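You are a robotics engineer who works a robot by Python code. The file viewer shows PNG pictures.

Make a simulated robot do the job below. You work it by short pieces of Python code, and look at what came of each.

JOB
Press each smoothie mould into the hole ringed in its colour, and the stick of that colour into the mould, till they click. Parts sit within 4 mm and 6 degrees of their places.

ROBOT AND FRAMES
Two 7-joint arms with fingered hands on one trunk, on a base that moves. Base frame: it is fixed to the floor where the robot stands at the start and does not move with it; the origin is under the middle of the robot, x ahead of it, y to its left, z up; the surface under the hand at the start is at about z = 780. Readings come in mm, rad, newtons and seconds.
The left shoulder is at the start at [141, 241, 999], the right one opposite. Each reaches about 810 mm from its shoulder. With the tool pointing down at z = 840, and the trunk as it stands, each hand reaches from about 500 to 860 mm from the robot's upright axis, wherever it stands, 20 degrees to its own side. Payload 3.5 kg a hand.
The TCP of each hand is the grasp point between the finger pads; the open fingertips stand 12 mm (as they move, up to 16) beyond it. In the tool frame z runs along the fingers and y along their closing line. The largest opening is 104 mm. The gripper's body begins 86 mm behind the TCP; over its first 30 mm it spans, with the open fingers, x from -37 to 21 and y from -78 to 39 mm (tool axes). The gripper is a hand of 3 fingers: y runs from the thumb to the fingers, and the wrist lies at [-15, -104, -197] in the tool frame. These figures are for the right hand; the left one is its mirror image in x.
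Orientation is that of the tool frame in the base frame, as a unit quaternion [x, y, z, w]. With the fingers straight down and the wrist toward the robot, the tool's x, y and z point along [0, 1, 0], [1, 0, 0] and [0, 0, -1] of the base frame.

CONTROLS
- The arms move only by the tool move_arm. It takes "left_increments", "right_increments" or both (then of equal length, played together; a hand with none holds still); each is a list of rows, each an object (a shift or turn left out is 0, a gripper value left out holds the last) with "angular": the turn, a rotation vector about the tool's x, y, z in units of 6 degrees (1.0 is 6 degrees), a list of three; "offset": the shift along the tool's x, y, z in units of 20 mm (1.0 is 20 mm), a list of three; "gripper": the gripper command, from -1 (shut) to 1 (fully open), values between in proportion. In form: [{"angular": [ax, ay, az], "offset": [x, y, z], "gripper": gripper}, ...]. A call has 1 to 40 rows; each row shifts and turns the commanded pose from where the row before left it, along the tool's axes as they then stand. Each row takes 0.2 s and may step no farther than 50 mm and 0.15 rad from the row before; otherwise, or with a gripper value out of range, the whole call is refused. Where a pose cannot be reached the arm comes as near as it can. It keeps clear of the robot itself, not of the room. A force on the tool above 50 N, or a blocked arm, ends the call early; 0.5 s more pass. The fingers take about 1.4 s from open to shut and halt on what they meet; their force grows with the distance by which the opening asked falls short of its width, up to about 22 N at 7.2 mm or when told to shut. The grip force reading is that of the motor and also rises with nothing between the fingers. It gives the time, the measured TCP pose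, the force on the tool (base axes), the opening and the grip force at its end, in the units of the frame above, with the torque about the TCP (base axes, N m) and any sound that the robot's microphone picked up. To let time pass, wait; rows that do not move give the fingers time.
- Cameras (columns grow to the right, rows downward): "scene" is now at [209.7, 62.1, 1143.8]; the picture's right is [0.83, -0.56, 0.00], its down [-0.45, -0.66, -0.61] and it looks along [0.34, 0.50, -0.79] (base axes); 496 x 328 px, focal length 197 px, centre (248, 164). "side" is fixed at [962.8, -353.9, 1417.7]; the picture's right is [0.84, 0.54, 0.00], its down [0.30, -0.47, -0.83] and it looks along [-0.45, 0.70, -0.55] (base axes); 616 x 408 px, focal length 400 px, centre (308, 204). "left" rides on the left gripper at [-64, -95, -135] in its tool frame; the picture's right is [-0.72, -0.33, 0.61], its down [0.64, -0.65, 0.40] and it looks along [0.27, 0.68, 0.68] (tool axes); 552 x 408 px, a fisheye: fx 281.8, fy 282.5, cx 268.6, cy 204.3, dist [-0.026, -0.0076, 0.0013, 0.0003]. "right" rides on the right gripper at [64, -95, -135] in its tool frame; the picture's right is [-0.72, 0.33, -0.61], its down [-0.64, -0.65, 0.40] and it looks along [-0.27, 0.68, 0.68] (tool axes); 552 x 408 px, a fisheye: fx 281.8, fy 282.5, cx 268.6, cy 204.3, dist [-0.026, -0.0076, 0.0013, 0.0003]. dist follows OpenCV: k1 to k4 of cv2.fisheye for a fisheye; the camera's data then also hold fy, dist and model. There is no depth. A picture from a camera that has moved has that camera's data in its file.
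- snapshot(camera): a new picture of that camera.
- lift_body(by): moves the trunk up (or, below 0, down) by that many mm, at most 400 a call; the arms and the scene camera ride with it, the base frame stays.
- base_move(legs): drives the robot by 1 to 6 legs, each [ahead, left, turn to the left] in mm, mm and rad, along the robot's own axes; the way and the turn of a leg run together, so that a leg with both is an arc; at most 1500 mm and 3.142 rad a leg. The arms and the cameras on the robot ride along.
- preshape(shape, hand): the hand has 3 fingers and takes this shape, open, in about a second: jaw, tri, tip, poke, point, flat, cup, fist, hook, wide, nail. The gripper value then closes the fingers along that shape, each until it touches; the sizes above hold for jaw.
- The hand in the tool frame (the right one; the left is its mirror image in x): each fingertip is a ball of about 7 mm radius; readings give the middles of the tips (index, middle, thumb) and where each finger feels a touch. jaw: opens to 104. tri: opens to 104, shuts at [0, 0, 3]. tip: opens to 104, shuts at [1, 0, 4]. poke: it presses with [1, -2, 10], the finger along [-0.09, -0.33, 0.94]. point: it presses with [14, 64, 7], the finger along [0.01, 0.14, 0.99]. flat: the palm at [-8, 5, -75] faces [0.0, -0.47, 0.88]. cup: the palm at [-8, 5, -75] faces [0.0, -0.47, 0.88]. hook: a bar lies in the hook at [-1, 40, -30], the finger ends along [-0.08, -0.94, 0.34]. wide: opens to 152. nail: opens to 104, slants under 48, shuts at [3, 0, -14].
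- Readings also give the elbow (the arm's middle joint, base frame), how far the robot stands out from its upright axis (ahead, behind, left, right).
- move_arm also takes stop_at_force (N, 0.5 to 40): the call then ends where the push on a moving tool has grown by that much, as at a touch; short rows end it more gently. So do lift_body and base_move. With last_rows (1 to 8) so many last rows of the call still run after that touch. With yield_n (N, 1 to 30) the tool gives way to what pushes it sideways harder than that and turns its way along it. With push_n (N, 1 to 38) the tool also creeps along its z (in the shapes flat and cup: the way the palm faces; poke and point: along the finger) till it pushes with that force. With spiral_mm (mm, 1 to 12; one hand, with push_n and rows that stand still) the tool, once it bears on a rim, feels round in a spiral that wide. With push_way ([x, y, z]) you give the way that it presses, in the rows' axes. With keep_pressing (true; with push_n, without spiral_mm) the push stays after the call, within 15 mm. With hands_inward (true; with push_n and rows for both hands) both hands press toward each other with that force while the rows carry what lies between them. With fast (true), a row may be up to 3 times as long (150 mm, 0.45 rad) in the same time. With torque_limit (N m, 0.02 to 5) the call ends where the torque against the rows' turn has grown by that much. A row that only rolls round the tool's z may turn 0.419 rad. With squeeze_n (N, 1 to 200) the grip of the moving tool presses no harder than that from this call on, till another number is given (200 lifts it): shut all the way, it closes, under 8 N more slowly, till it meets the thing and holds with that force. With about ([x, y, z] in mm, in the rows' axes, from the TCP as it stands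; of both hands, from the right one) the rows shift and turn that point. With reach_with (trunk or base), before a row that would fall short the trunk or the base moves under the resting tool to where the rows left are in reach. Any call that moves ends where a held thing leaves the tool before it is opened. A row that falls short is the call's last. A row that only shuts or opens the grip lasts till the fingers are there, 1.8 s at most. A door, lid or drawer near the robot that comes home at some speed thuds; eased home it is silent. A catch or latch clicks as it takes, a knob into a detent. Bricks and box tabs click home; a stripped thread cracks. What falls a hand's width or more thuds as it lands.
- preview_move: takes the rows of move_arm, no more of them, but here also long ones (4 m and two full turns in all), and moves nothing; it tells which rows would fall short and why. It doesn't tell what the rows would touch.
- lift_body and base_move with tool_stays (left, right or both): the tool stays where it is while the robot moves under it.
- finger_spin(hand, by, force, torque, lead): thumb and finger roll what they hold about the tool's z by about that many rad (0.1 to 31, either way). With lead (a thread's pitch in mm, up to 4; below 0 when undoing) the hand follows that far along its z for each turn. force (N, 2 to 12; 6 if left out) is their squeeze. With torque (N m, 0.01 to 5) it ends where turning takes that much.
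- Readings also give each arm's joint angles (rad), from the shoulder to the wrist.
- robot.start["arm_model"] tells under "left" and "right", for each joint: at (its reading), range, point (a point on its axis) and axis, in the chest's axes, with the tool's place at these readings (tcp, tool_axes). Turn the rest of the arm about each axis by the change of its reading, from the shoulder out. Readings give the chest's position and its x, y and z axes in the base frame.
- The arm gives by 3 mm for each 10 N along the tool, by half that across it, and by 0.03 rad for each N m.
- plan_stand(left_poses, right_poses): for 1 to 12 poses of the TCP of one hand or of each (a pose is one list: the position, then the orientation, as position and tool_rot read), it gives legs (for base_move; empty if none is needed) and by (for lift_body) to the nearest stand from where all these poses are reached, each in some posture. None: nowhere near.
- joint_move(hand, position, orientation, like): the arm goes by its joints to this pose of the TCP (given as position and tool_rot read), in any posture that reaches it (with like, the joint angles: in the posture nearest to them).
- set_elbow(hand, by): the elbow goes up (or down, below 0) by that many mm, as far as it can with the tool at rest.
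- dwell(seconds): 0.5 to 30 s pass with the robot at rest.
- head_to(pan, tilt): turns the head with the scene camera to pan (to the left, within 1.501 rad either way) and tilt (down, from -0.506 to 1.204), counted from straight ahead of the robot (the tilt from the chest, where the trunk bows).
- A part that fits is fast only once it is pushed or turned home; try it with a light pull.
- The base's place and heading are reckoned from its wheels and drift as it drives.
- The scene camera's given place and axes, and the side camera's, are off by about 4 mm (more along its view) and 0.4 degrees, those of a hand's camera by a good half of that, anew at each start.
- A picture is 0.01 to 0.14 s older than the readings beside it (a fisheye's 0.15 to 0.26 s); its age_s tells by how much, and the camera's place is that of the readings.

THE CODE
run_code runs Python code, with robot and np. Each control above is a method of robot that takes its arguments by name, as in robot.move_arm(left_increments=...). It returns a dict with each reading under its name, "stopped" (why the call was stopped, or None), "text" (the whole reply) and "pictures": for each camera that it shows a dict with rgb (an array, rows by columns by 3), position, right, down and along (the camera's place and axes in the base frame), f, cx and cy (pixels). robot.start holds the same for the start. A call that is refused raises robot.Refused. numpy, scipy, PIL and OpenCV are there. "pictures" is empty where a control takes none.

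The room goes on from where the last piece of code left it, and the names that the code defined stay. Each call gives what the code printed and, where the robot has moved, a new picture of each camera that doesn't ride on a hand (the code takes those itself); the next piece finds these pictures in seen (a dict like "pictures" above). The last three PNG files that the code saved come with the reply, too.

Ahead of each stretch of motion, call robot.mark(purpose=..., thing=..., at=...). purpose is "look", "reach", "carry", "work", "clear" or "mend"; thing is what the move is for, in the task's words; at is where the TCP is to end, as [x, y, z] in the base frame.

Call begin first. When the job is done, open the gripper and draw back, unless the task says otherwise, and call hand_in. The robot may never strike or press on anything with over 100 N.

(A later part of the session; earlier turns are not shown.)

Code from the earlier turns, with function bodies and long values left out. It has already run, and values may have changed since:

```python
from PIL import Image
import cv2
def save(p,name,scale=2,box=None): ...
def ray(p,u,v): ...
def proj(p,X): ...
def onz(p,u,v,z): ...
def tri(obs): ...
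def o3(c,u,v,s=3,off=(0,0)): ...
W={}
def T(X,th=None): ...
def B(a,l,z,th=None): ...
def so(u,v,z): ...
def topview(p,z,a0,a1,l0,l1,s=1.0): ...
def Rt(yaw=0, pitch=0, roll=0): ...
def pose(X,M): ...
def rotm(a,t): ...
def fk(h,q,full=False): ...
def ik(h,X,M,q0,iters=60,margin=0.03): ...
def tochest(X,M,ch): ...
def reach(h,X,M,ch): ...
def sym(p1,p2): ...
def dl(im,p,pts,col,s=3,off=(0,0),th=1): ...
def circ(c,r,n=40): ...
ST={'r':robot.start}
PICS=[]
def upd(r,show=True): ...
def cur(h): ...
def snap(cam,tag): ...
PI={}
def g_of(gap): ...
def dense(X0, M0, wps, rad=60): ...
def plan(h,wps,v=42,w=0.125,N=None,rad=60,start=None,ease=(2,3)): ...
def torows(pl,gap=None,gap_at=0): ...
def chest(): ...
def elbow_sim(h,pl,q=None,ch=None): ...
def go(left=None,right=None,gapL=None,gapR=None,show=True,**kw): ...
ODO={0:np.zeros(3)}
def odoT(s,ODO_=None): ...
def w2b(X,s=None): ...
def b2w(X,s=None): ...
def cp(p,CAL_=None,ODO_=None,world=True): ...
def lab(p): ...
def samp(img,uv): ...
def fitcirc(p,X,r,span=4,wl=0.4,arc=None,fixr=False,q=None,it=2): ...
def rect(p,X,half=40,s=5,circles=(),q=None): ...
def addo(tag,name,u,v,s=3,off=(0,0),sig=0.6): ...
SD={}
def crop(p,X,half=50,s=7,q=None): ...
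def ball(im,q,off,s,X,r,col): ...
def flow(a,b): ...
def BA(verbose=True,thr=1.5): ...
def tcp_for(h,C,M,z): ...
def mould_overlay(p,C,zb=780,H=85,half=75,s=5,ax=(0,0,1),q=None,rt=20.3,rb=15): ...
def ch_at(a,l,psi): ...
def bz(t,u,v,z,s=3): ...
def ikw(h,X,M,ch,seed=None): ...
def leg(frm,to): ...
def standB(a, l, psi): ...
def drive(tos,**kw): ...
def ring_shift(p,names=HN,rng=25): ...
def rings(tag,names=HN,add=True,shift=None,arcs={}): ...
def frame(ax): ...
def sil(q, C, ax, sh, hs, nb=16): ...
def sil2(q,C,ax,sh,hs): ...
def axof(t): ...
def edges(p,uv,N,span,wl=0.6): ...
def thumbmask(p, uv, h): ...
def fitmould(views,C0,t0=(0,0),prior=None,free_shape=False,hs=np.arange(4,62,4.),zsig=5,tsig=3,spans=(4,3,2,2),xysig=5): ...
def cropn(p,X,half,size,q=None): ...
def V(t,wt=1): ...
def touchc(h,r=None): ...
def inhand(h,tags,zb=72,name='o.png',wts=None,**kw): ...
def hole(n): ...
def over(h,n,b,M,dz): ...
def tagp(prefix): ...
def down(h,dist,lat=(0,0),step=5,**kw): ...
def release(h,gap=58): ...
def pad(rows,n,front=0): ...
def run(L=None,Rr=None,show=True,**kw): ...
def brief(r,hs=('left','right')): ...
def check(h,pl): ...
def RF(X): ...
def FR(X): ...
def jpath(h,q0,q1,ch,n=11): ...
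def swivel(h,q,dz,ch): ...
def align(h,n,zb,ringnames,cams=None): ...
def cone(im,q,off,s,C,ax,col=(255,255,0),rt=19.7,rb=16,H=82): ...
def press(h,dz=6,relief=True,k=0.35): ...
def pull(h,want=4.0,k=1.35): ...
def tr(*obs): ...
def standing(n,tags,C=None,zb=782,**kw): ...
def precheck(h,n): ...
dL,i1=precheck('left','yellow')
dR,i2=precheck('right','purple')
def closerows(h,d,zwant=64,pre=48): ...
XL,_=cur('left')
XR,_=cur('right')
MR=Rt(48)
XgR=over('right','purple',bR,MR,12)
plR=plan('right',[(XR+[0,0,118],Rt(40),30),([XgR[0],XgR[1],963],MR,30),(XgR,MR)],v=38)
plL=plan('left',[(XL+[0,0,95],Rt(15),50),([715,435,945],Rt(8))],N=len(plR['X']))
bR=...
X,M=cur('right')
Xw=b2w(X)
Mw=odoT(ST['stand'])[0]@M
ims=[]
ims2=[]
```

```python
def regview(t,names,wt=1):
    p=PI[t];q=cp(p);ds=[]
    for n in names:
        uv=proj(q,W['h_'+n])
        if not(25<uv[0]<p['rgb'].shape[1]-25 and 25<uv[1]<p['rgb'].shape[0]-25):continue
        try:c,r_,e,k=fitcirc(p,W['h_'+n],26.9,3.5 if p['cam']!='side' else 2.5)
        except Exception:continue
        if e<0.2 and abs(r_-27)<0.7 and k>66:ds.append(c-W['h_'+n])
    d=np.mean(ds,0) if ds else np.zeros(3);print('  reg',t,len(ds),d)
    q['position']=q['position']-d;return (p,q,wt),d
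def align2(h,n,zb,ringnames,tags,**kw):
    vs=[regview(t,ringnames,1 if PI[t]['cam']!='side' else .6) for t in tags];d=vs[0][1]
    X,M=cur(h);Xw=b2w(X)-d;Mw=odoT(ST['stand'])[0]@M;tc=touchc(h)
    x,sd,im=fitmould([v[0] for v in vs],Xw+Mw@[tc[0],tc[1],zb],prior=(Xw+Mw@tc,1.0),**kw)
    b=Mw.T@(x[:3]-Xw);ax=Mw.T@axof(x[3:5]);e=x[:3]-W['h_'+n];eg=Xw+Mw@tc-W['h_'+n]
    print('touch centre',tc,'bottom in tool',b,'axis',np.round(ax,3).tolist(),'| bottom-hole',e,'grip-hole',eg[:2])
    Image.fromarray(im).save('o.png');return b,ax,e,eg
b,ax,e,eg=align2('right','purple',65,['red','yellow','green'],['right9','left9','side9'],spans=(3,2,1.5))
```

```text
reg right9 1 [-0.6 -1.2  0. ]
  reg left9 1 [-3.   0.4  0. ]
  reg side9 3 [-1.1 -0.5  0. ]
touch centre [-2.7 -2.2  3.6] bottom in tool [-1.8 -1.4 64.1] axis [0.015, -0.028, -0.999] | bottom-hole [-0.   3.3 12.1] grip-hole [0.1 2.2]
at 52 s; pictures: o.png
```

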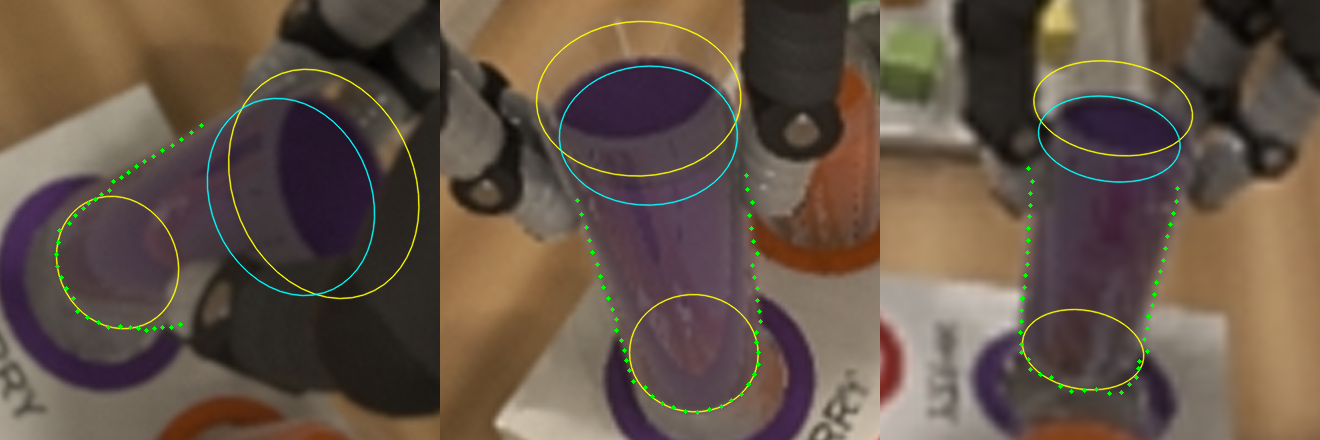

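```python
robot.mark(purpose='work',thing='purple mould',at=[786,273,852])
r=down('right',66,(0.7,-3.2),stop_at_force=7)
if r.get('heard'):
    r=press('right',6);r=pull('right')
```

```text
t 54.8 stopped: stopped in row 14 (right hand): the force on the tool changed by as much as was asked; the commanded pose now lies on the row's line, as far along as the tool got | heard: snap
  right [785.3, 274.4, 851.5] yaw 48.3 z [0.001, 0.002] F [-1.1, 2.5, 1.5] gap 27.7 grip 21.9 elbow [639.0, -78.3, 1096.3] q [1.53, -0.0, -1.61, 0.96, 1.03, -0.87, 0.68] touch [[3.8, 15.4, 4.2], [-9.9, 15.6, 3.3], [0.3, -20.4, 3.1]] meanF None
t 55.6 stopped: None | heard: None
  right [784.9, 273.9, 850.4] yaw 48.4 z [0.003, 0.007] F [-2.6, -0.5, 9.1] gap 27.9 grip 21.4 elbow [636.6, -75.2, 1089.3] q [1.53, -0.0, -1.61, 0.95, 1.03, -0.87, 0.67] touch [[3.8, 15.1, 3.1], [-9.4, 14.4, 2.8], [0.0, -20.8, 2.9]] meanF None
t 56.3 stopped: None | heard: None
  right [785.5, 273.8, 852.2] yaw 48.3 z [-0.001, 0.003] F [-2.1, 1.6, -5.5] gap 27.4 grip 21.9 elbow [639.0, -77.2, 1092.8] q [1.53, -0.0, -1.6, 0.96, 1.03, -0.88, 0.67] touch [[3.9, 14.9, 3.2], [-10.4, 14.5, 2.5], [-0.3, -20.7, 2.5]] meanF None
at 56 s; pictures: scene, side
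```

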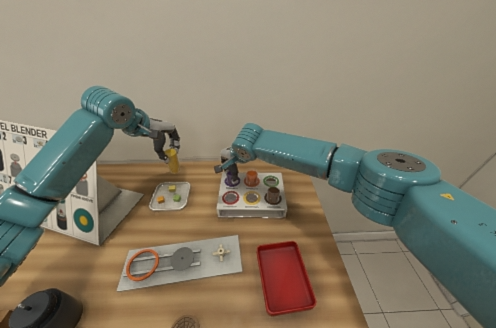

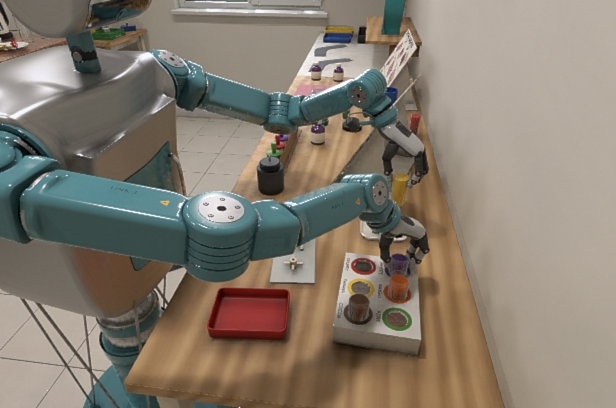

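```python
robot.mark(purpose='clear',thing='purple mould',at=FR([450,-190,1000]).round().tolist())
release('right',54)
XR,_=cur('right');ML=Rt(-20);bL=np.r_[touchc('left')[:2],63.];XgL=over('left','yellow',bL,ML,12)
plR=plan('right',[(XR+[0,0,80],Rt(48),45),(FR([450,-190,1000]),Rt(42))],v=45)
plL=plan('left',[([XgL[0],XgL[1],958],ML,30),(XgL,ML)],v=38)
if check('right',plR) and check('left',plL):
    robot.mark(purpose='carry',thing='yellow mould',at=XgL.round().tolist())
    rl=torows(plL);rr=torows(plR);n=max(len(rl)+4,len(rr))
    r=run(pad(rl,n,4),pad(rr,n))
    k=tagp('');tags=[snap(c,c+k+'y')['tag'] for c in('left','right','side')]
    b,ax,e,eg=align2('left','yellow',63,['red','green'],tags,spans=(4,3,2,1.5))
```

```text
sim right 12 err 0.1 elbow end [ 393.1 -617.8 1168.8] min z 1101 q [1.8, 1.11, -1.47, 2.33, 1.19, -1.25, 0.93]
 sim left 11 err 0.1 elbow end [538.5 151.  999.5] min z 999 q [1.13, 0.2, -0.89, 1.56, 0.73, -1.38, 0.25]
t 62.1 stopped: None | heard: None
  left [742.5, 183.7, 902.5] yaw -20.1 z [-0.0, -0.003] F [-0.2, 0.1, -0.5] gap 28.9 grip 22.3 elbow [420.0, 366.9, 1001.6] q [1.12, 0.2, -0.88, 1.56, 0.73, -1.38, 0.23] touch [[-4.7, 16.8, 2.7], [10.3, 16.4, 2.6], [1.0, -19.8, 2.8]] meanF None
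  right [702.6, -34.0, 1003.5] yaw 41.7 z [0.002, 0.004] F [-1.2, 0.5, -0.5] gap 53.5 grip 0.1 elbow [616.1, -394.3, 1169.6] q [1.78, 1.11, -1.44, 2.34, 1.19, -1.27, 0.93] touch None meanF None
  reg left10y 2 [-2.9  0.4  0. ]
  reg right10y 2 [-0.2 -0.3  0. ]
  reg side10y 1 [-1.  -0.7  0. ]
touch centre [ 2.3 -0.8  2.7] bottom in tool [ 1.7 -4.6 57.1] axis [0.009, 0.039, -0.999] | bottom-hole [-0.3  1.6 17.2] grip-hole [3.5 1.2]
at 62 s; pictures: scene, side, o.png
```

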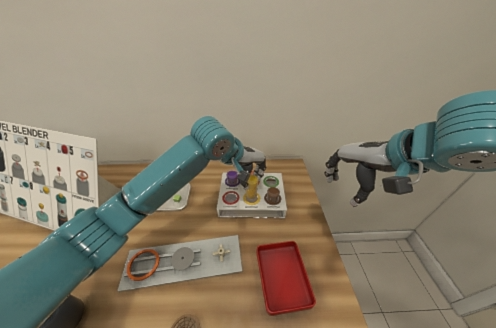

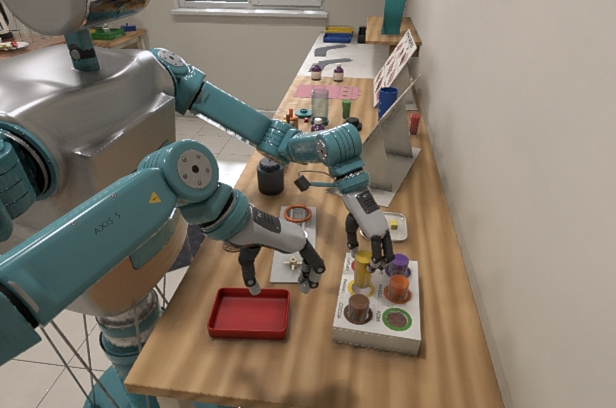

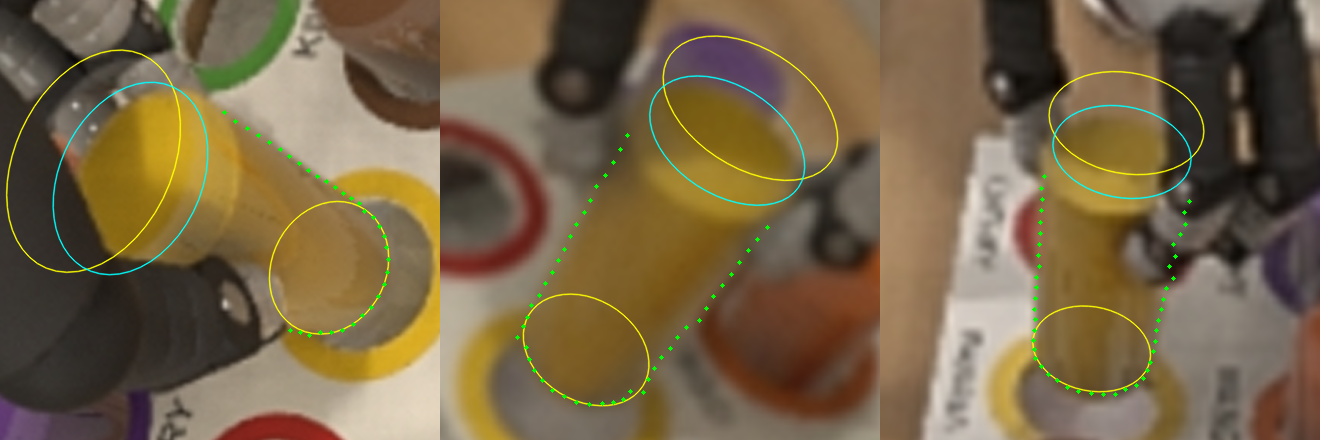

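```python
robot.mark(purpose='work',thing='yellow mould',at=[740,182,851])
r=down('left',64,(-2.3,-1.3),stop_at_force=7)
if r.get('heard'):
    r=press('left',6);r=pull('left');print(touchc('left'))
```

```text
t 65.3 stopped: stopped in row 13 (left hand): the force on the tool changed by as much as was asked; the commanded pose now lies on the row's line, as far along as the tool got | heard: snap
  left [741.9, 181.6, 852.8] yaw -20.0 z [0.006, -0.001] F [1.2, 0.9, 1.0] gap 29.5 grip 21.8 elbow [407.2, 355.8, 975.9] q [1.03, 0.2, -0.91, 1.51, 0.66, -1.26, 0.21] touch [[-3.6, 18.1, 3.4], [9.6, 15.7, 2.8], [0.5, -20.3, 3.3]] meanF None
t 65.9 stopped: None | heard: None
  left [741.6, 182.6, 850.6] yaw -19.9 z [0.006, -0.005] F [2.1, 3.4, 9.1] gap 29.6 grip 22.2 elbow [405.6, 356.2, 976.9] q [1.03, 0.2, -0.91, 1.5, 0.67, -1.26, 0.21] touch [[-4.1, 17.0, 3.4], [9.3, 15.3, 3.2], [1.8, -20.6, 2.9]] meanF None
t 66.6 stopped: None | heard: None
  left [741.3, 182.1, 851.2] yaw -20.0 z [-0.004, -0.005] F [4.1, 0.8, -5.2] gap 29.4 grip 22.1 elbow [409.4, 359.2, 978.9] q [1.03, 0.2, -0.91, 1.51, 0.67, -1.27, 0.21] touch [[-4.2, 16.6, 3.5], [10.4, 16.4, 3.8], [0.8, -19.8, 1.9]] meanF None
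[ 2.8 -1.   3.1]
at 67 s; pictures: scene, side
```

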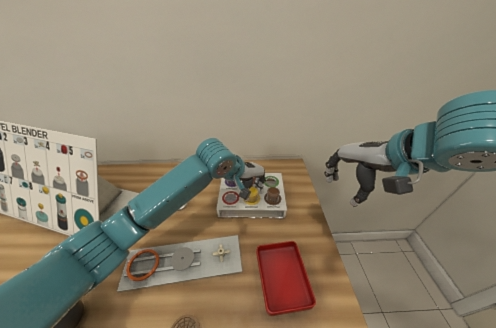

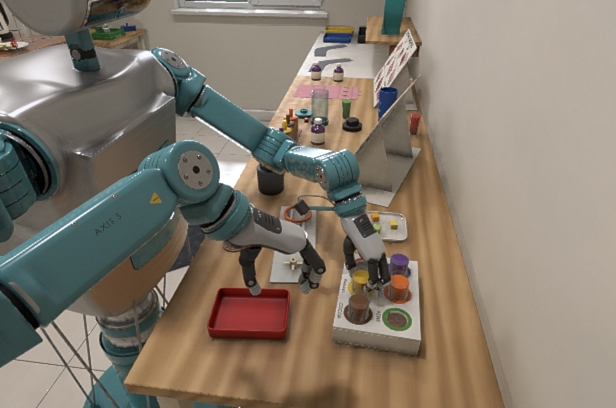

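```python
def hd(): return np.degrees(ST['r']['robot x, y, heading'][2])
robot.mark(purpose='clear',thing='yellow mould',at=FR([460,190,1005]).round().tolist())
release('left',54)
XL,_=cur('left')
plL=plan('left',[(XL+[0,0,85],Rt(-20),45),(FR([460,190,1005]),Rt(hd()-20))],v=45)
if check('left',plL):
    r=go(left=plL)
    a=snap('right','R11');b=snap('left','L11');c=snap('scene','scene11');s=snap('side','side11')
    robot.mark(purpose='reach',thing='green mould and red mould',at=B(660,890,950).round().tolist())
    r=drive([(90,80,0),(90,760,0)])
    a=snap('right','R12');b=snap('left','L12');c=snap('scene','scene12');s=snap('side','side12')
    save(c,'o.png',2.5)
    Image.fromarray(np.hstack([cv2.resize(p['rgb'],None,fx=1.6,fy=1.6,interpolation=cv2.INTER_CUBIC) for p in (a,b)])).save('o2.png')
```

```text
sim left 10 err 0.2 elbow end [ 486.1  297.2 1015.4] min z 983 q [1.0, 0.69, -0.49, 2.29, 0.93, -1.84, 0.63]
t 70.9 stopped: None | heard: None
  left [572.8, 322.1, 1006.9] yaw 1.0 z [-0.001, 0.007] F [-0.3, 0.4, 0.1] gap 52.3 grip 0.1 elbow [307.3, 488.6, 1039.4] q [1.09, 0.78, -0.6, 2.3, 1.0, -1.77, 0.71] touch None meanF None
legs [[-100.326, 188.091, 0.049], [-0.0, 680.0, 0.0]] aim [-228.211, 733.832, 0.421]
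t 75.9 stopped: None | heard: None
  left [119.6, 1085.8, 1007.7] yaw 3.2 z [-0.0, 0.006] F [0.4, -1.2, 0.1] gap 52.3 grip 0.1 elbow [-152.5, 1247.0, 1040.3] q [1.09, 0.78, -0.6, 2.3, 1.0, -1.76, 0.7] touch None meanF None
  right [263.7, 734.3, 1004.0] yaw 43.9 z [0.001, 0.002] F [0.0, -0.6, -0.3] gap 53.5 grip 0.1 elbow [191.0, 371.3, 1168.6] q [1.78, 1.11, -1.44, 2.34, 1.19, -1.27, 0.93] touch None meanF None
base [-224.8, 733.1, 0.411]
at 76 s; pictures: scene, side, o.png, o2.png
```

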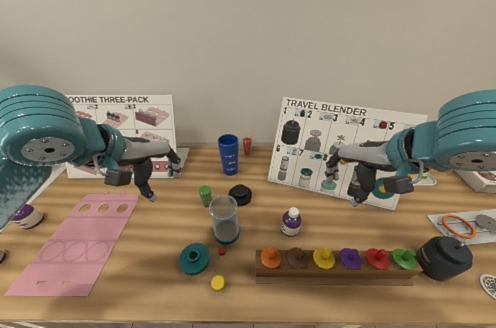

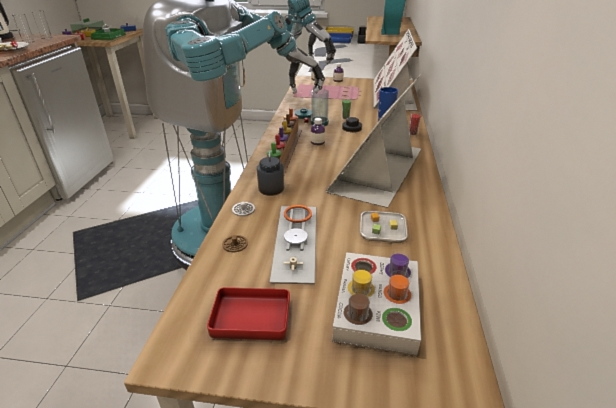

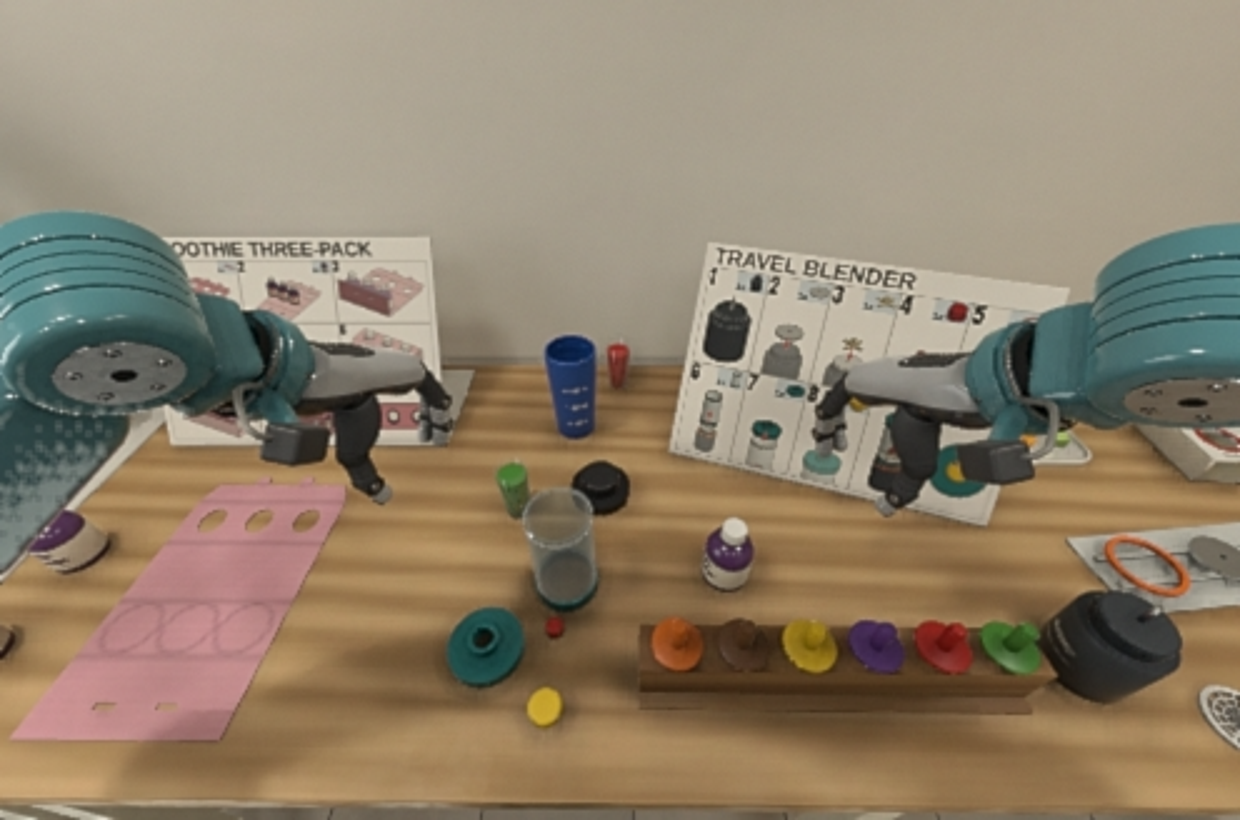

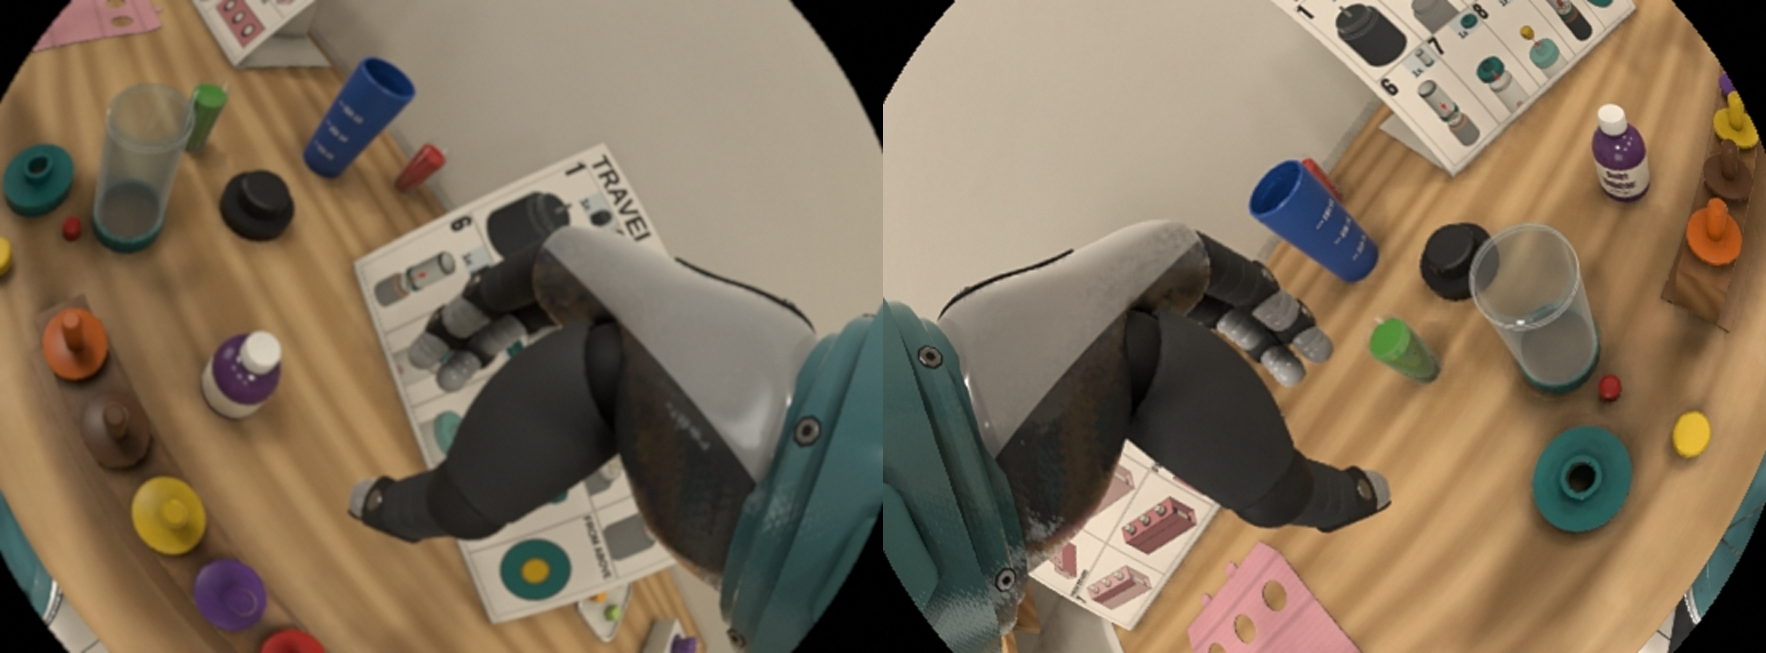

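```python
def addm(tag,s,lst,xo=0,sig=0.8):
    for n,u,v in lst:addo(tag,n,u-xo,v,s=s,sig=sig)
addm('scene12',2.5,[('stand_corner',986,525),('p_bl',669,452),('p_tl',708,242),('bottle',735,527),('ball',554,626),('blue',570,350),('jar',558,516),('green_top',512,474),('red_top',619,350),('knob',482,636),('oring',1147,565),('motor_tip',1158,610),('p2_br',447,446),('ycap',545,706),('black',601,477),('orangestick_top',678,632),('greenstick_top',1028,631),('plate_c4',1066,538)])
addm('R12',1.6,[('stand_corner',493,622),('p_bl',355,264),('p_tl',604,143),('bottle',262,349),('ball',72,228),('blue',388,79),('jar',150,113),('green_top',209,95),('red_top',433,153),('knob',37,166),('p2_br',237,67),('black',264,193),('orangestick_top',73,321)])
addm('L12',1.6,[('p_bl',1454,176),('bottle',1612,114),('ball',1609,387),('blue',1276,189),('jar',1524,275),('green_top',1391,340),('knob',1581,480),('ycap',1691,434),('orangestick_top',1716,206)],883)
addm('scene0',3,[('p_bl',499,150),('bottle',371,148),('p2_br',350,98)]);addm('left0',3,[('p_bl',513,1104),('blue',292,1138)]);addm('L1',3,[('p_bl',497,955)])
addm('side0',3,[('bottle',954,360),('ball',919,360),('blue',1165,270),('red_top',1245,349),('jar',960,273),('black',1058,358),('knob',910,330)])
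BA(thr=2)
for n in ['red_top','green_top','blue','jar','black','bottle','p_bl','p_tl','p2_br','orangestick_top','greenstick_top','motor_tip']:print(n,T(W[n]),SD[n])
print('cup r',fitcirc(PI['L12'],W['blue'],37,5)[1],fitcirc(PI['R12'],W['blue'],37,5)[1],'jar r',fitcirc(PI['L12'],W['jar'],35,5)[1])
print('base',T(b2w([*ST['r']['robot x, y, heading'][:2],0])))
for X in (W['red_top'],W['green_top']):
    for h in('left','right'):print(h,robot.plan_stand(**{h+'_poses':[pose(w2b(X),Rt(25))]})['text'].replace('\n',' '))
```

```text
scene [-1.98, 1.9, 1.98, -0.3, -0.38, -0.04] sd [1.34, 1.54, 1.46, 0.16, 0.14, 0.13]
side [-2.37, -0.66, 2.48, -0.13, -0.13, -0.07] sd [2.33, 1.98, 2.79, 0.1, 0.13, 0.17]
left [-0.66, 0.3, 1.57, -0.26, -0.0, 0.02] sd [0.66, 0.69, 1.29, 0.15, 0.15, 0.11]
right [2.19, -2.65, 5.17, -0.19, 0.13, 0.14] sd [0.63, 0.74, 1.33, 0.15, 0.14, 0.12]
odo 1 [-0.12, -0.41, 0.87]
odo 2 [-11.9, -7.22, 1.58]
rms {'L1': 0.42, 'L12': 0.31, 'L5': 0.34, 'R1': 0.33, 'R12': 0.3, 'R5': 0.67, 'left0': 0.43, 'right0': 0.26, 'scene0': 0.36, 'scene12': 0.59, 'scene5': 0.04, 'side0': 0.37} ft [[-0.7, -0.5], [-1.0, -0.5], [0.5, 0.1], [-0.7, -0.6], [1.1, -0.9], [-0.2, 0.7]]
jit {'L1': [0.05, -0.04, -0.12, -0.02, 0.0, 0.09], 'L12': [0.03, 0.24, -0.02, 0.05, -0.03, -0.02], 'L5': [-0.15, 0.37, 0.45, -0.0, -0.03, -0.02], 'R1': [1.12, -0.11, 0.6, 0.08, -0.05, -0.3], 'R12': [-0.16, 0.04, 0.08, 0.02, 0.01, 0.04], 'R5': [0.26, -0.37, 0.15, -0.04, -0.04, 0.03], 'left0': [-0.31, 0.16, -0.72, 0.02, 0.14, 0.03], 'right0': [-0.17, -0.25, -0.31, -0.06, 0.09, 0.0], 'scene0': [-0.32, 0.27, -0.07, 0.04, 0.01, 0.05], 'scene12': [0.12, -0.29, -0.03, -0.03, 0.03, -0.02], 'scene5': [-0.11, -0.0, -0.04, 0.0, 0.03, -0.0]}
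  big R5 hold_nl [-1.5  1.7]
  big left0 hold_nl [-1.8 -1.3]
  big scene12 orangestick_top [ 0.8 -2.4]
red_top [932.7 770.9 853.6] [3.2 3.7 2.9]
green_top [664.3 898.9 854.2] [2.2 3.  2.3]
blue [826.8 834.1 928. ] [2.5 3.  2.1]
jar [560.7 827.5 912. ] [2.  2.6 1.9]
black [693.8 790.3 814.7] [2.6 3.6 3.6]
bottle [574.1 640.6 871. ] [1.8 2.2 2. ]
p_bl [770.6 692.  785.3] [2.  2.6 2.4]
p_tl [ 918.9  644.9 1043.3] [8.8 5.1 3.1]
p2_br [ 787.7 1029.3  784. ] [3.2 6.1 4.2]
orangestick_top [464.2 709.9 879.9] [1.8 2.4 1.8]
greenstick_top [461.1 400.8 880.4] [1.3 1.5 1.9]
motor_tip [472.  290.3 898.3] [1.  1.  1.6]
cup r 36.52675287666935 36.69418705457302 jar r 35.98047253642043
base [ 92.2 757.9   0. ]
left legs: [[75.0, 0.0, 0.0], [0.0, 0.0, -0.524]] by: -100.0
right legs: [[150.0, 150.0, 0.0], [0.0, 0.0, 0.262]] by: 0.0
left legs: [] by: 0.0
right legs: [[75.0, 75.0, 0.0]] by: 0.0
at 76 s; pictures: scene, side
```

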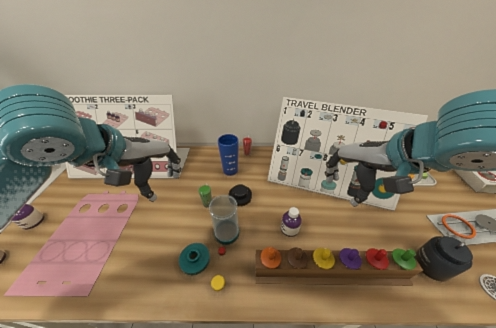

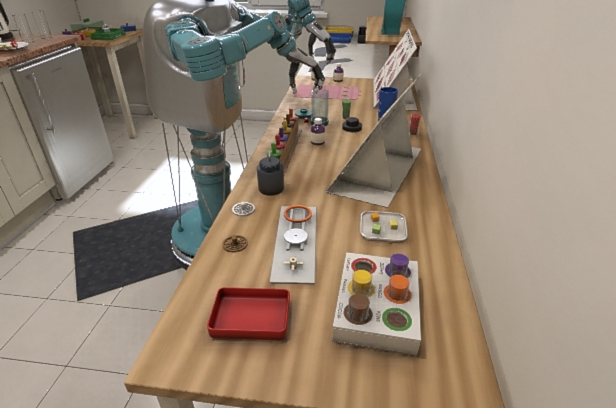

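```python
def lineplane(t,p1,p2,s):
    q=cp(PI[t]);o,d1=ray(q,(p1[0]+.5)/s-.5,(p1[1]+.5)/s-.5);_,d2=ray(q,(p2[0]+.5)/s-.5,(p2[1]+.5)/s-.5)
    return T(o),T(d1),T(d2)
for nm,pp in (('skirt top',((682,722),(855,775))),('skirt foot',((682,752),(840,790)))):
    o,d1,d2=lineplane('right0',*pp,3)
    for z in (0,80,100):print(nm,z,o+d1*(z-o[2])/d1[2],o+d2*(z-o[2])/d2[2])
print('far edge here',bz('scene12',520,366,781,2.5),bz('scene12',650,366,781,2.5))
r=drive([(205,850,10)])
a=snap('right','R13');b=snap('left','L13');c=snap('scene','scene13')
Image.fromarray(np.hstack([cv2.resize(p['rgb'],None,fx=1.6,fy=1.6,interpolation=cv2.INTER_CUBIC) for p in (a,b)])).save('o2.png')
```

```text
skirt top 0 [1054.4 -804.5    0. ] [ 1039.1 -1248.8     0. ]
skirt top 80 [1016.2 -760.2   80. ] [ 1001.8 -1178.     80. ]
skirt top 100 [1006.7 -749.2  100. ] [  992.5 -1160.3   100. ]
skirt foot 0 [ 992.5 -808.1    0. ] [  995.2 -1203.8     0. ]
skirt foot 80 [ 958.1 -763.6   80. ] [  960.5 -1135.7    80. ]
skirt foot 100 [ 949.4 -752.5  100. ] [  951.9 -1118.7   100. ]
far edge here [989.2 950.6 781. ] [989.  712.6 781. ]
legs [[120.595, 81.877, 0.172]] aim [-157.929, 862.417, 0.583]
t 77.7 stopped: None | heard: None
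  left [124.5, 1265.8, 1007.8] yaw 12.6 z [-0.002, 0.007] F [-0.4, 0.6, -0.3] gap 52.3 grip 0.1 elbow [-170.2, 1381.3, 1039.1] q [1.09, 0.78, -0.6, 2.3, 1.0, -1.76, 0.7] touch None meanF None
  right [322.7, 942.3, 1004.2] yaw 53.5 z [0.001, 0.002] F [0.7, -0.4, -1.2] gap 53.5 grip 0.1 elbow [306.6, 573.9, 1167.8] q [1.78, 1.11, -1.44, 2.34, 1.19, -1.27, 0.93] touch None meanF None
base [-161.7, 861.9, 0.578]
at 78 s; pictures: scene, side, o2.png
```

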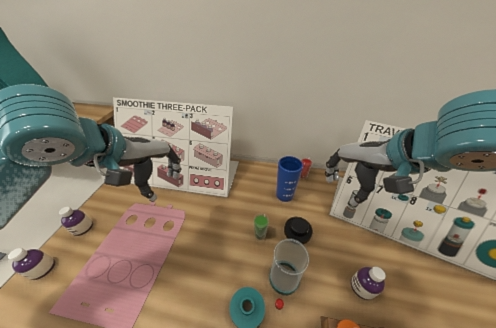

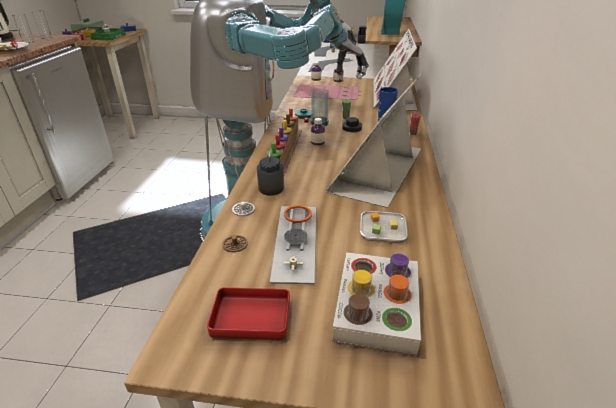

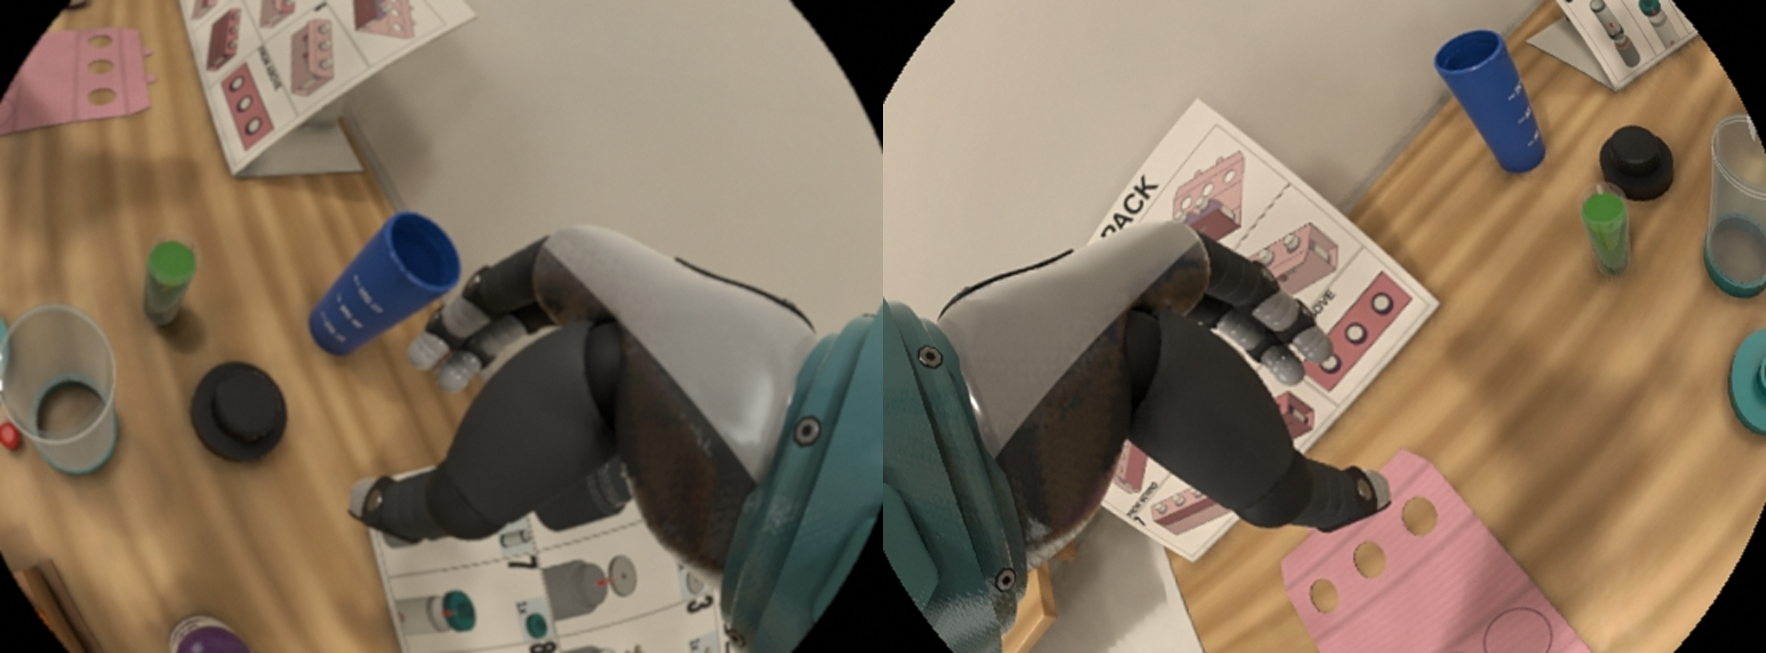

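```python
addm('R13',1.6,[('p2_br',234,176),('green_top',173,261),('blue',420,252),('black',245,403),('jar',55,373),('ball',8,436)])
addm('L13',1.6,[('blue',1470,52),('green_top',1603,211),('black',1638,149),('p_bl',1617,91),('p2_br',1440,305)],883)
addm('scene13',1,[('blue',289.5,163),('green_top',261,220),('black',298.5,226),('jar',290,253),('ball',279.5,303),('p2_br',228,197),('bottle',377,273),('p_bl',330,213.5),('knob',245,302)],sig=1.0)
BA(thr=2,verbose=False);print(ODO[3])
for n in ['red_top','green_top','blue','jar','p_tl']:print(n,T(W[n]),w2b(W[n]))
oy=ODO[3][2]
MR=Rt(25+16-oy);ML=Rt(25-28-oy)
gR=tcp_for('right',w2b(W['red_top']),MR,945);gL=tcp_for('left',w2b(W['green_top']),ML,935)
XR,_=cur('right')
plR=plan('right',[([*(gR[:2]*.8+XR[:2]*.2),1000],MR,50),(gR,MR)],v=40)
plL=plan('left',[(gL,ML)],N=len(plR['X']))
if check('right',plR) and check('left',plL):
    robot.mark(purpose='reach',thing='red mould and green mould',at=gR.round().tolist())
    r=go(plL,plR,62,56)
    a=snap('right','R14');b=snap('left','L14');c=snap('scene','scene14');s=snap('side','side14')
    W['red_base']=W['red_top'].copy();W['green_base']=W['green_top'].copy()
    i1=standing('red',['R14','R12','side0'],spans=(6,4,3,2));i2=standing('green',['L14','L13','R13'],spans=(6,4,3,2))
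    Image.fromarray(np.vstack([i1,i2])).resize((990,660)).save('o.png')
    Image.fromarray(np.hstack([a['rgb'],b['rgb'],cropn(s,W['red_top']+[0,0,100],68,408)[0]])).save('o2.png')
```

```text
[-14.8  -5.6   1.7]
red_top [932.8 770.8 853.1] [ 541.1 1077.9  853.1]
green_top [665.6 899.2 854.6] [ 244.9 1090.   854.6]
blue [825.8 833.8 927.9] [ 417.9 1093.4  927.9]
jar [561.5 826.5 911. ] [178.1 982.  911. ]
p_tl [ 919.2  644.8 1042.8] [ 578.4  956.8 1042.8]
 sim right 10 err 0.2 elbow end [ 622.7  543.3 1140.8] min z 1141 q [1.67, 0.5, -1.5, 1.1, 1.16, -1.02, 0.58]
 sim left 10 err 0.1 elbow end [ 510.6 1179.6 1002.1] min z 1002 q [1.14, 0.23, -1.03, 1.97, 0.68, -1.61, 0.66]
t 80.1 stopped: None | heard: None
  left [243.1, 1088.9, 934.4] yaw -4.6 z [-0.002, -0.004] F [0.0, -0.1, -0.3] gap 60.9 grip 0.0 elbow [-36.7, 1286.0, 999.4] q [1.14, 0.23, -1.02, 1.98, 0.68, -1.62, 0.66] touch None meanF None
  right [541.1, 1079.4, 943.8] yaw 39.3 z [0.001, -0.003] F [-0.3, 0.1, -1.0] gap 55.6 grip 0.0 elbow [332.9, 757.2, 1142.6] q [1.67, 0.5, -1.49, 1.1, 1.16, -1.03, 0.58] touch None meanF None
red world [ 521.4 1091.1  783.7] base [ 542.8 1076.2  783.7] table [933.7 768.6 783.7] [0.3 0.1]
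green world [ 223.3 1095.8  785.1] base [ 245.  1089.6  785.1] table [665.5 898.7 785.1] [0.1 0.1]
at 80 s; pictures: scene, side, o.png, o2.png
```

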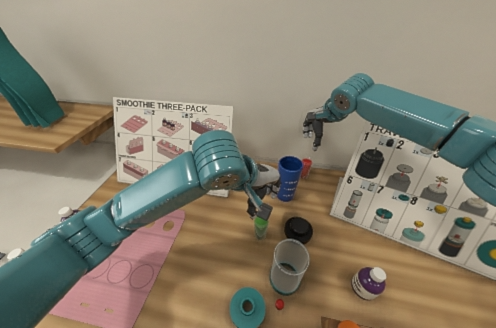

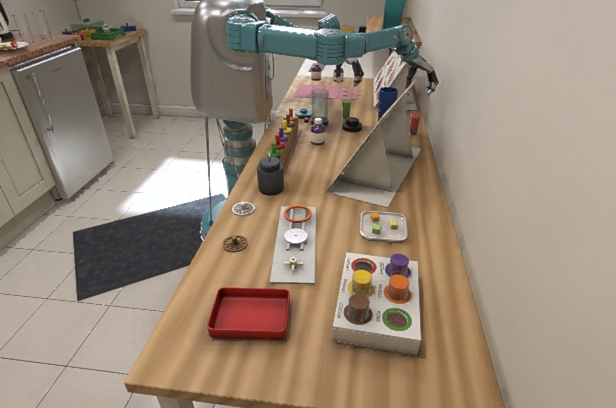

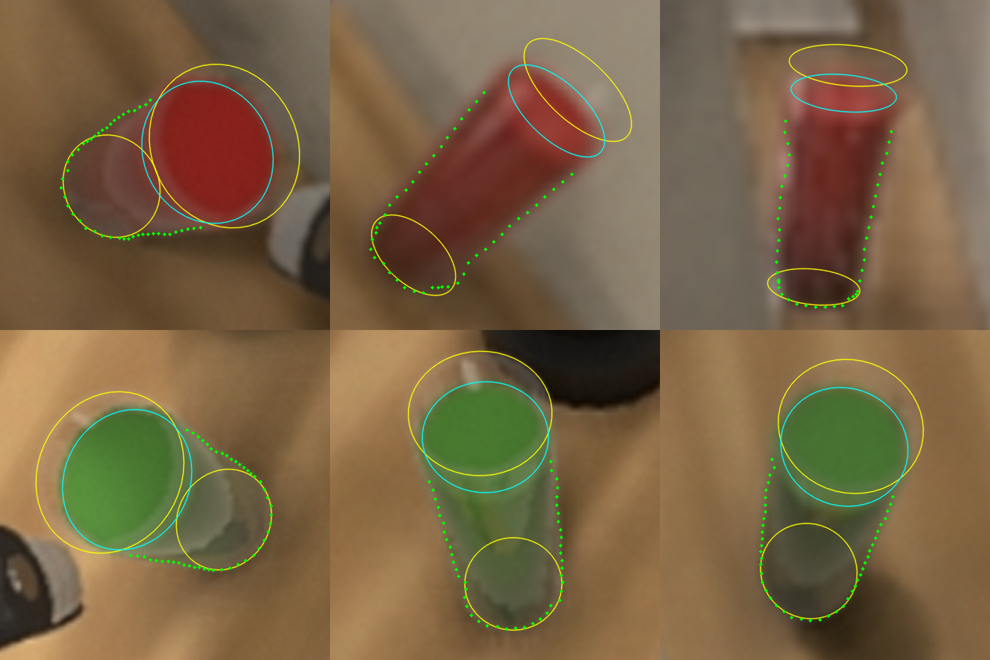

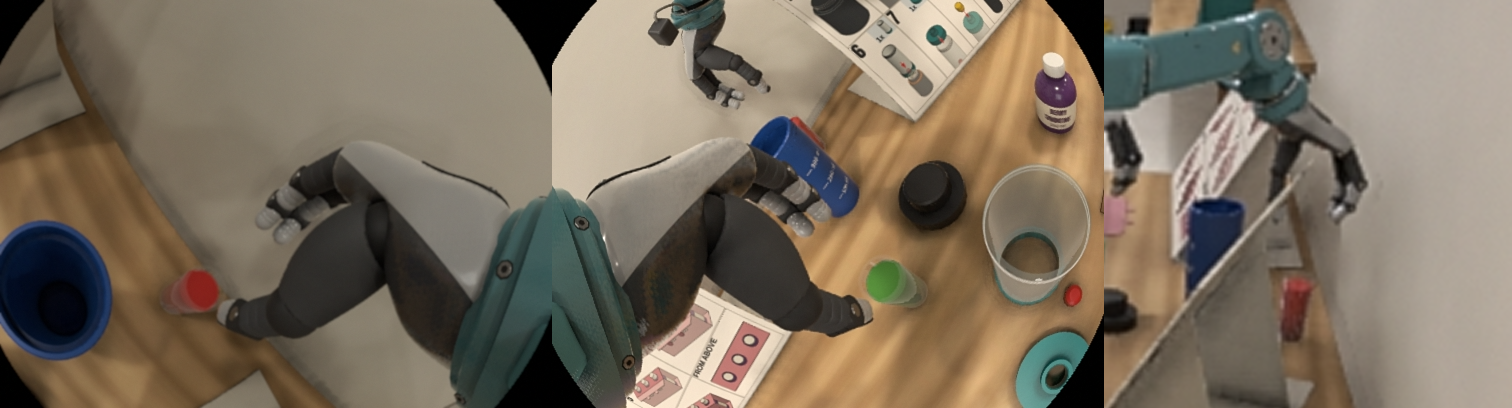

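```python
gR=tcp_for('right',w2b(W['red_base'])+MR[:,1]*0.5,MR,848);gL=tcp_for('left',w2b(W['green_base']),ML,847)
plR=plan('right',[(gR,MR)],v=26);plL=plan('left',[(gL,ML)],N=len(plR['X']))
robot.mark(purpose='reach',thing='red mould and green mould',at=gR.round().tolist())
r=go(plL,plR)
dL,i1=precheck('left','green');dR,i2=precheck('right','red')
Image.fromarray(np.hstack([i1,i2])).save('o.png')
Image.fromarray(np.hstack([PICS[-1]['rgb'],PICS[-2]['rgb']])).save('o2.png')
```

```text
t 82.0 stopped: None | heard: None
  left [245.4, 1089.9, 848.2] yaw -4.6 z [0.006, 0.003] F [0.4, -0.5, -0.2] gap 60.9 grip 0.0 elbow [-70.2, 1277.6, 960.5] q [0.98, 0.28, -1.12, 1.91, 0.52, -1.41, 0.63] touch None meanF None
  right [540.3, 1077.8, 849.2] yaw 39.3 z [0.001, -0.003] F [0.8, -0.2, 1.2] gap 55.6 grip 0.2 elbow [328.5, 766.0, 1093.8] q [1.52, 0.46, -1.53, 1.01, 1.08, -0.85, 0.61] touch None meanF None
left green in tool [ 0.  -2.8 66. ] moved by [-2.   0.7]
right red in tool [-4.1  2.3 67.2] moved by [ 2.  -0.3]
at 82 s; pictures: scene, side, o.png, o2.png
```

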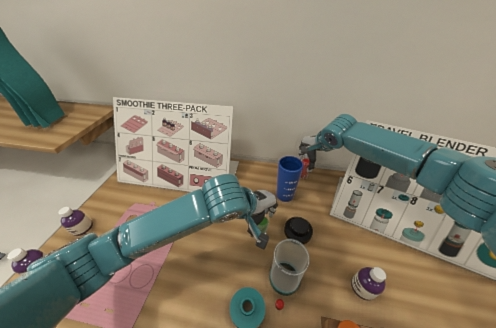

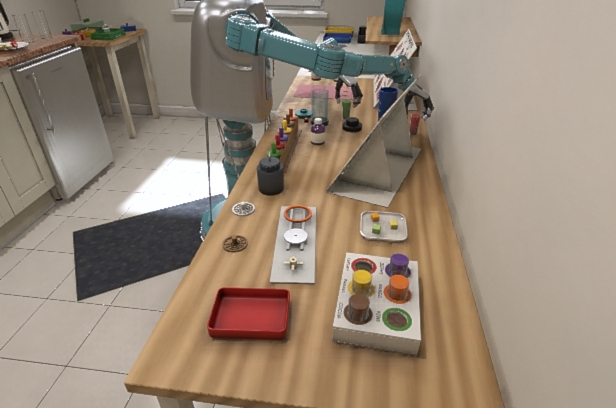

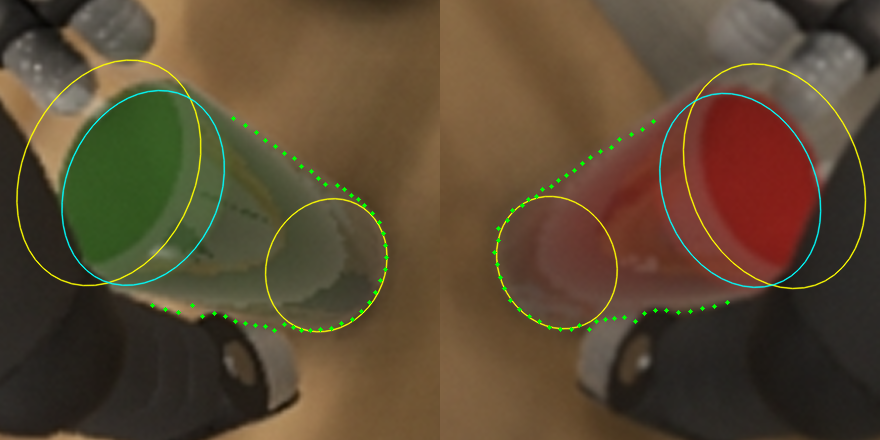

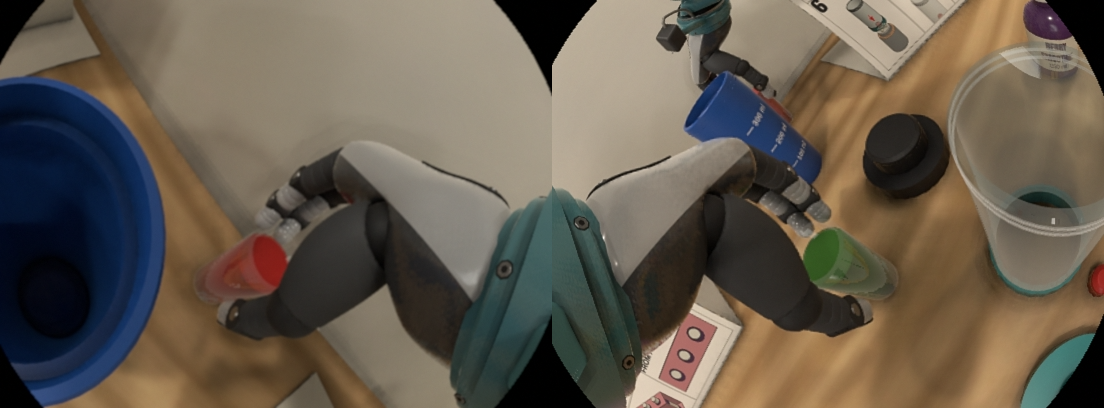

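```python
rl=[dict(offset=[-1.0/20,-1.3/20,1.5/20],gripper=g_of(52)),dict(gripper=-1),dict()]
rr=[dict(offset=[-2.5/20,2.7/20,2.5/20],gripper=g_of(50)),dict(gripper=-1),dict()]
r=run(rl,rr);print(touchc('left'),touchc('right'))
if len(r.get('left_touch',[]))==3 and len(r.get('right_touch',[]))==3:
    XL,ML=cur('left');XR,MR=cur('right')
    plR=plan('right',[(XR+[0,0,165],MR,55),(FR([460,-190,1012]),Rt(hd()+20))],v=38)
    plL=plan('left',[(XL+[0,0,160],ML,55),(FR([460,190,1010]),Rt(hd()-20))],N=len(plR['X']))
    if check('right',plR) and check('left',plL):
        robot.mark(purpose='carry',thing='red mould and green mould',at=FR([460,-190,1012]).round().tolist())
        r=go(plL,plR)
        a=snap('right','R15');b=snap('left','L15');c=snap('scene','scene15')
        Image.fromarray(np.hstack([a['rgb'],b['rgb']])).save('o2.png')
```

```text
t 84.3 stopped: None | heard: None
  left [243.6, 1088.4, 846.9] yaw -4.6 z [0.006, 0.003] F [1.0, 0.5, 0.4] gap 29.9 grip 18.8 elbow [-68.4, 1278.3, 961.4] q [0.98, 0.28, -1.12, 1.91, 0.51, -1.41, 0.63] touch [[-4.6, 16.6, 4.4], [8.7, 17.9, 4.3], [-0.1, -19.8, 2.7]] meanF [-0.29, -0.21, 0.31]
  right [544.2, 1077.3, 846.8] yaw 39.3 z [0.001, -0.003] F [0.0, -0.5, 0.4] gap 29.3 grip 18.9 elbow [325.7, 767.3, 1093.5] q [1.51, 0.45, -1.53, 0.98, 1.09, -0.84, 0.59] touch [[5.9, 16.3, 3.9], [-9.0, 15.8, 2.6], [-1.0, -19.6, 2.3]] meanF [0.07, 0.16, 0.05]
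[ 3.3 -0.7  3.8] [-0.9 -1.1  2.9]
 sim right 13 err 0.2 elbow end [ 536.5  398.5 1169.2] min z 1099 q [1.79, 1.06, -1.42, 2.3, 1.21, -1.3, 0.93]
 sim left 13 err 0.1 elbow end [ 429.4 1319.1 1028.6] min z 964 q [1.05, 0.75, -0.52, 2.3, 1.0, -1.81, 0.67]
t 87.3 stopped: None | heard: None
  left [122.6, 1272.2, 1010.4] yaw 12.9 z [-0.007, 0.001] F [-0.3, 0.8, -1.1] gap 28.7 grip 22.4 elbow [-185.3, 1392.8, 1063.5] q [1.17, 0.86, -0.69, 2.29, 1.06, -1.68, 0.74] touch [[-3.9, 17.3, 4.3], [10.0, 17.9, 3.6], [0.2, -19.3, 3.4]] meanF None
  right [329.2, 954.3, 1011.3] yaw 52.9 z [0.002, 0.006] F [0.0, 0.6, -1.3] gap 26.4 grip 22.3 elbow [318.2, 587.7, 1167.1] q [1.76, 1.07, -1.4, 2.29, 1.2, -1.29, 0.93] touch [[4.2, 15.3, 3.8], [-10.2, 17.1, 2.7], [0.0, -19.5, 2.9]] meanF None
at 87 s; pictures: scene, side, o2.png
```

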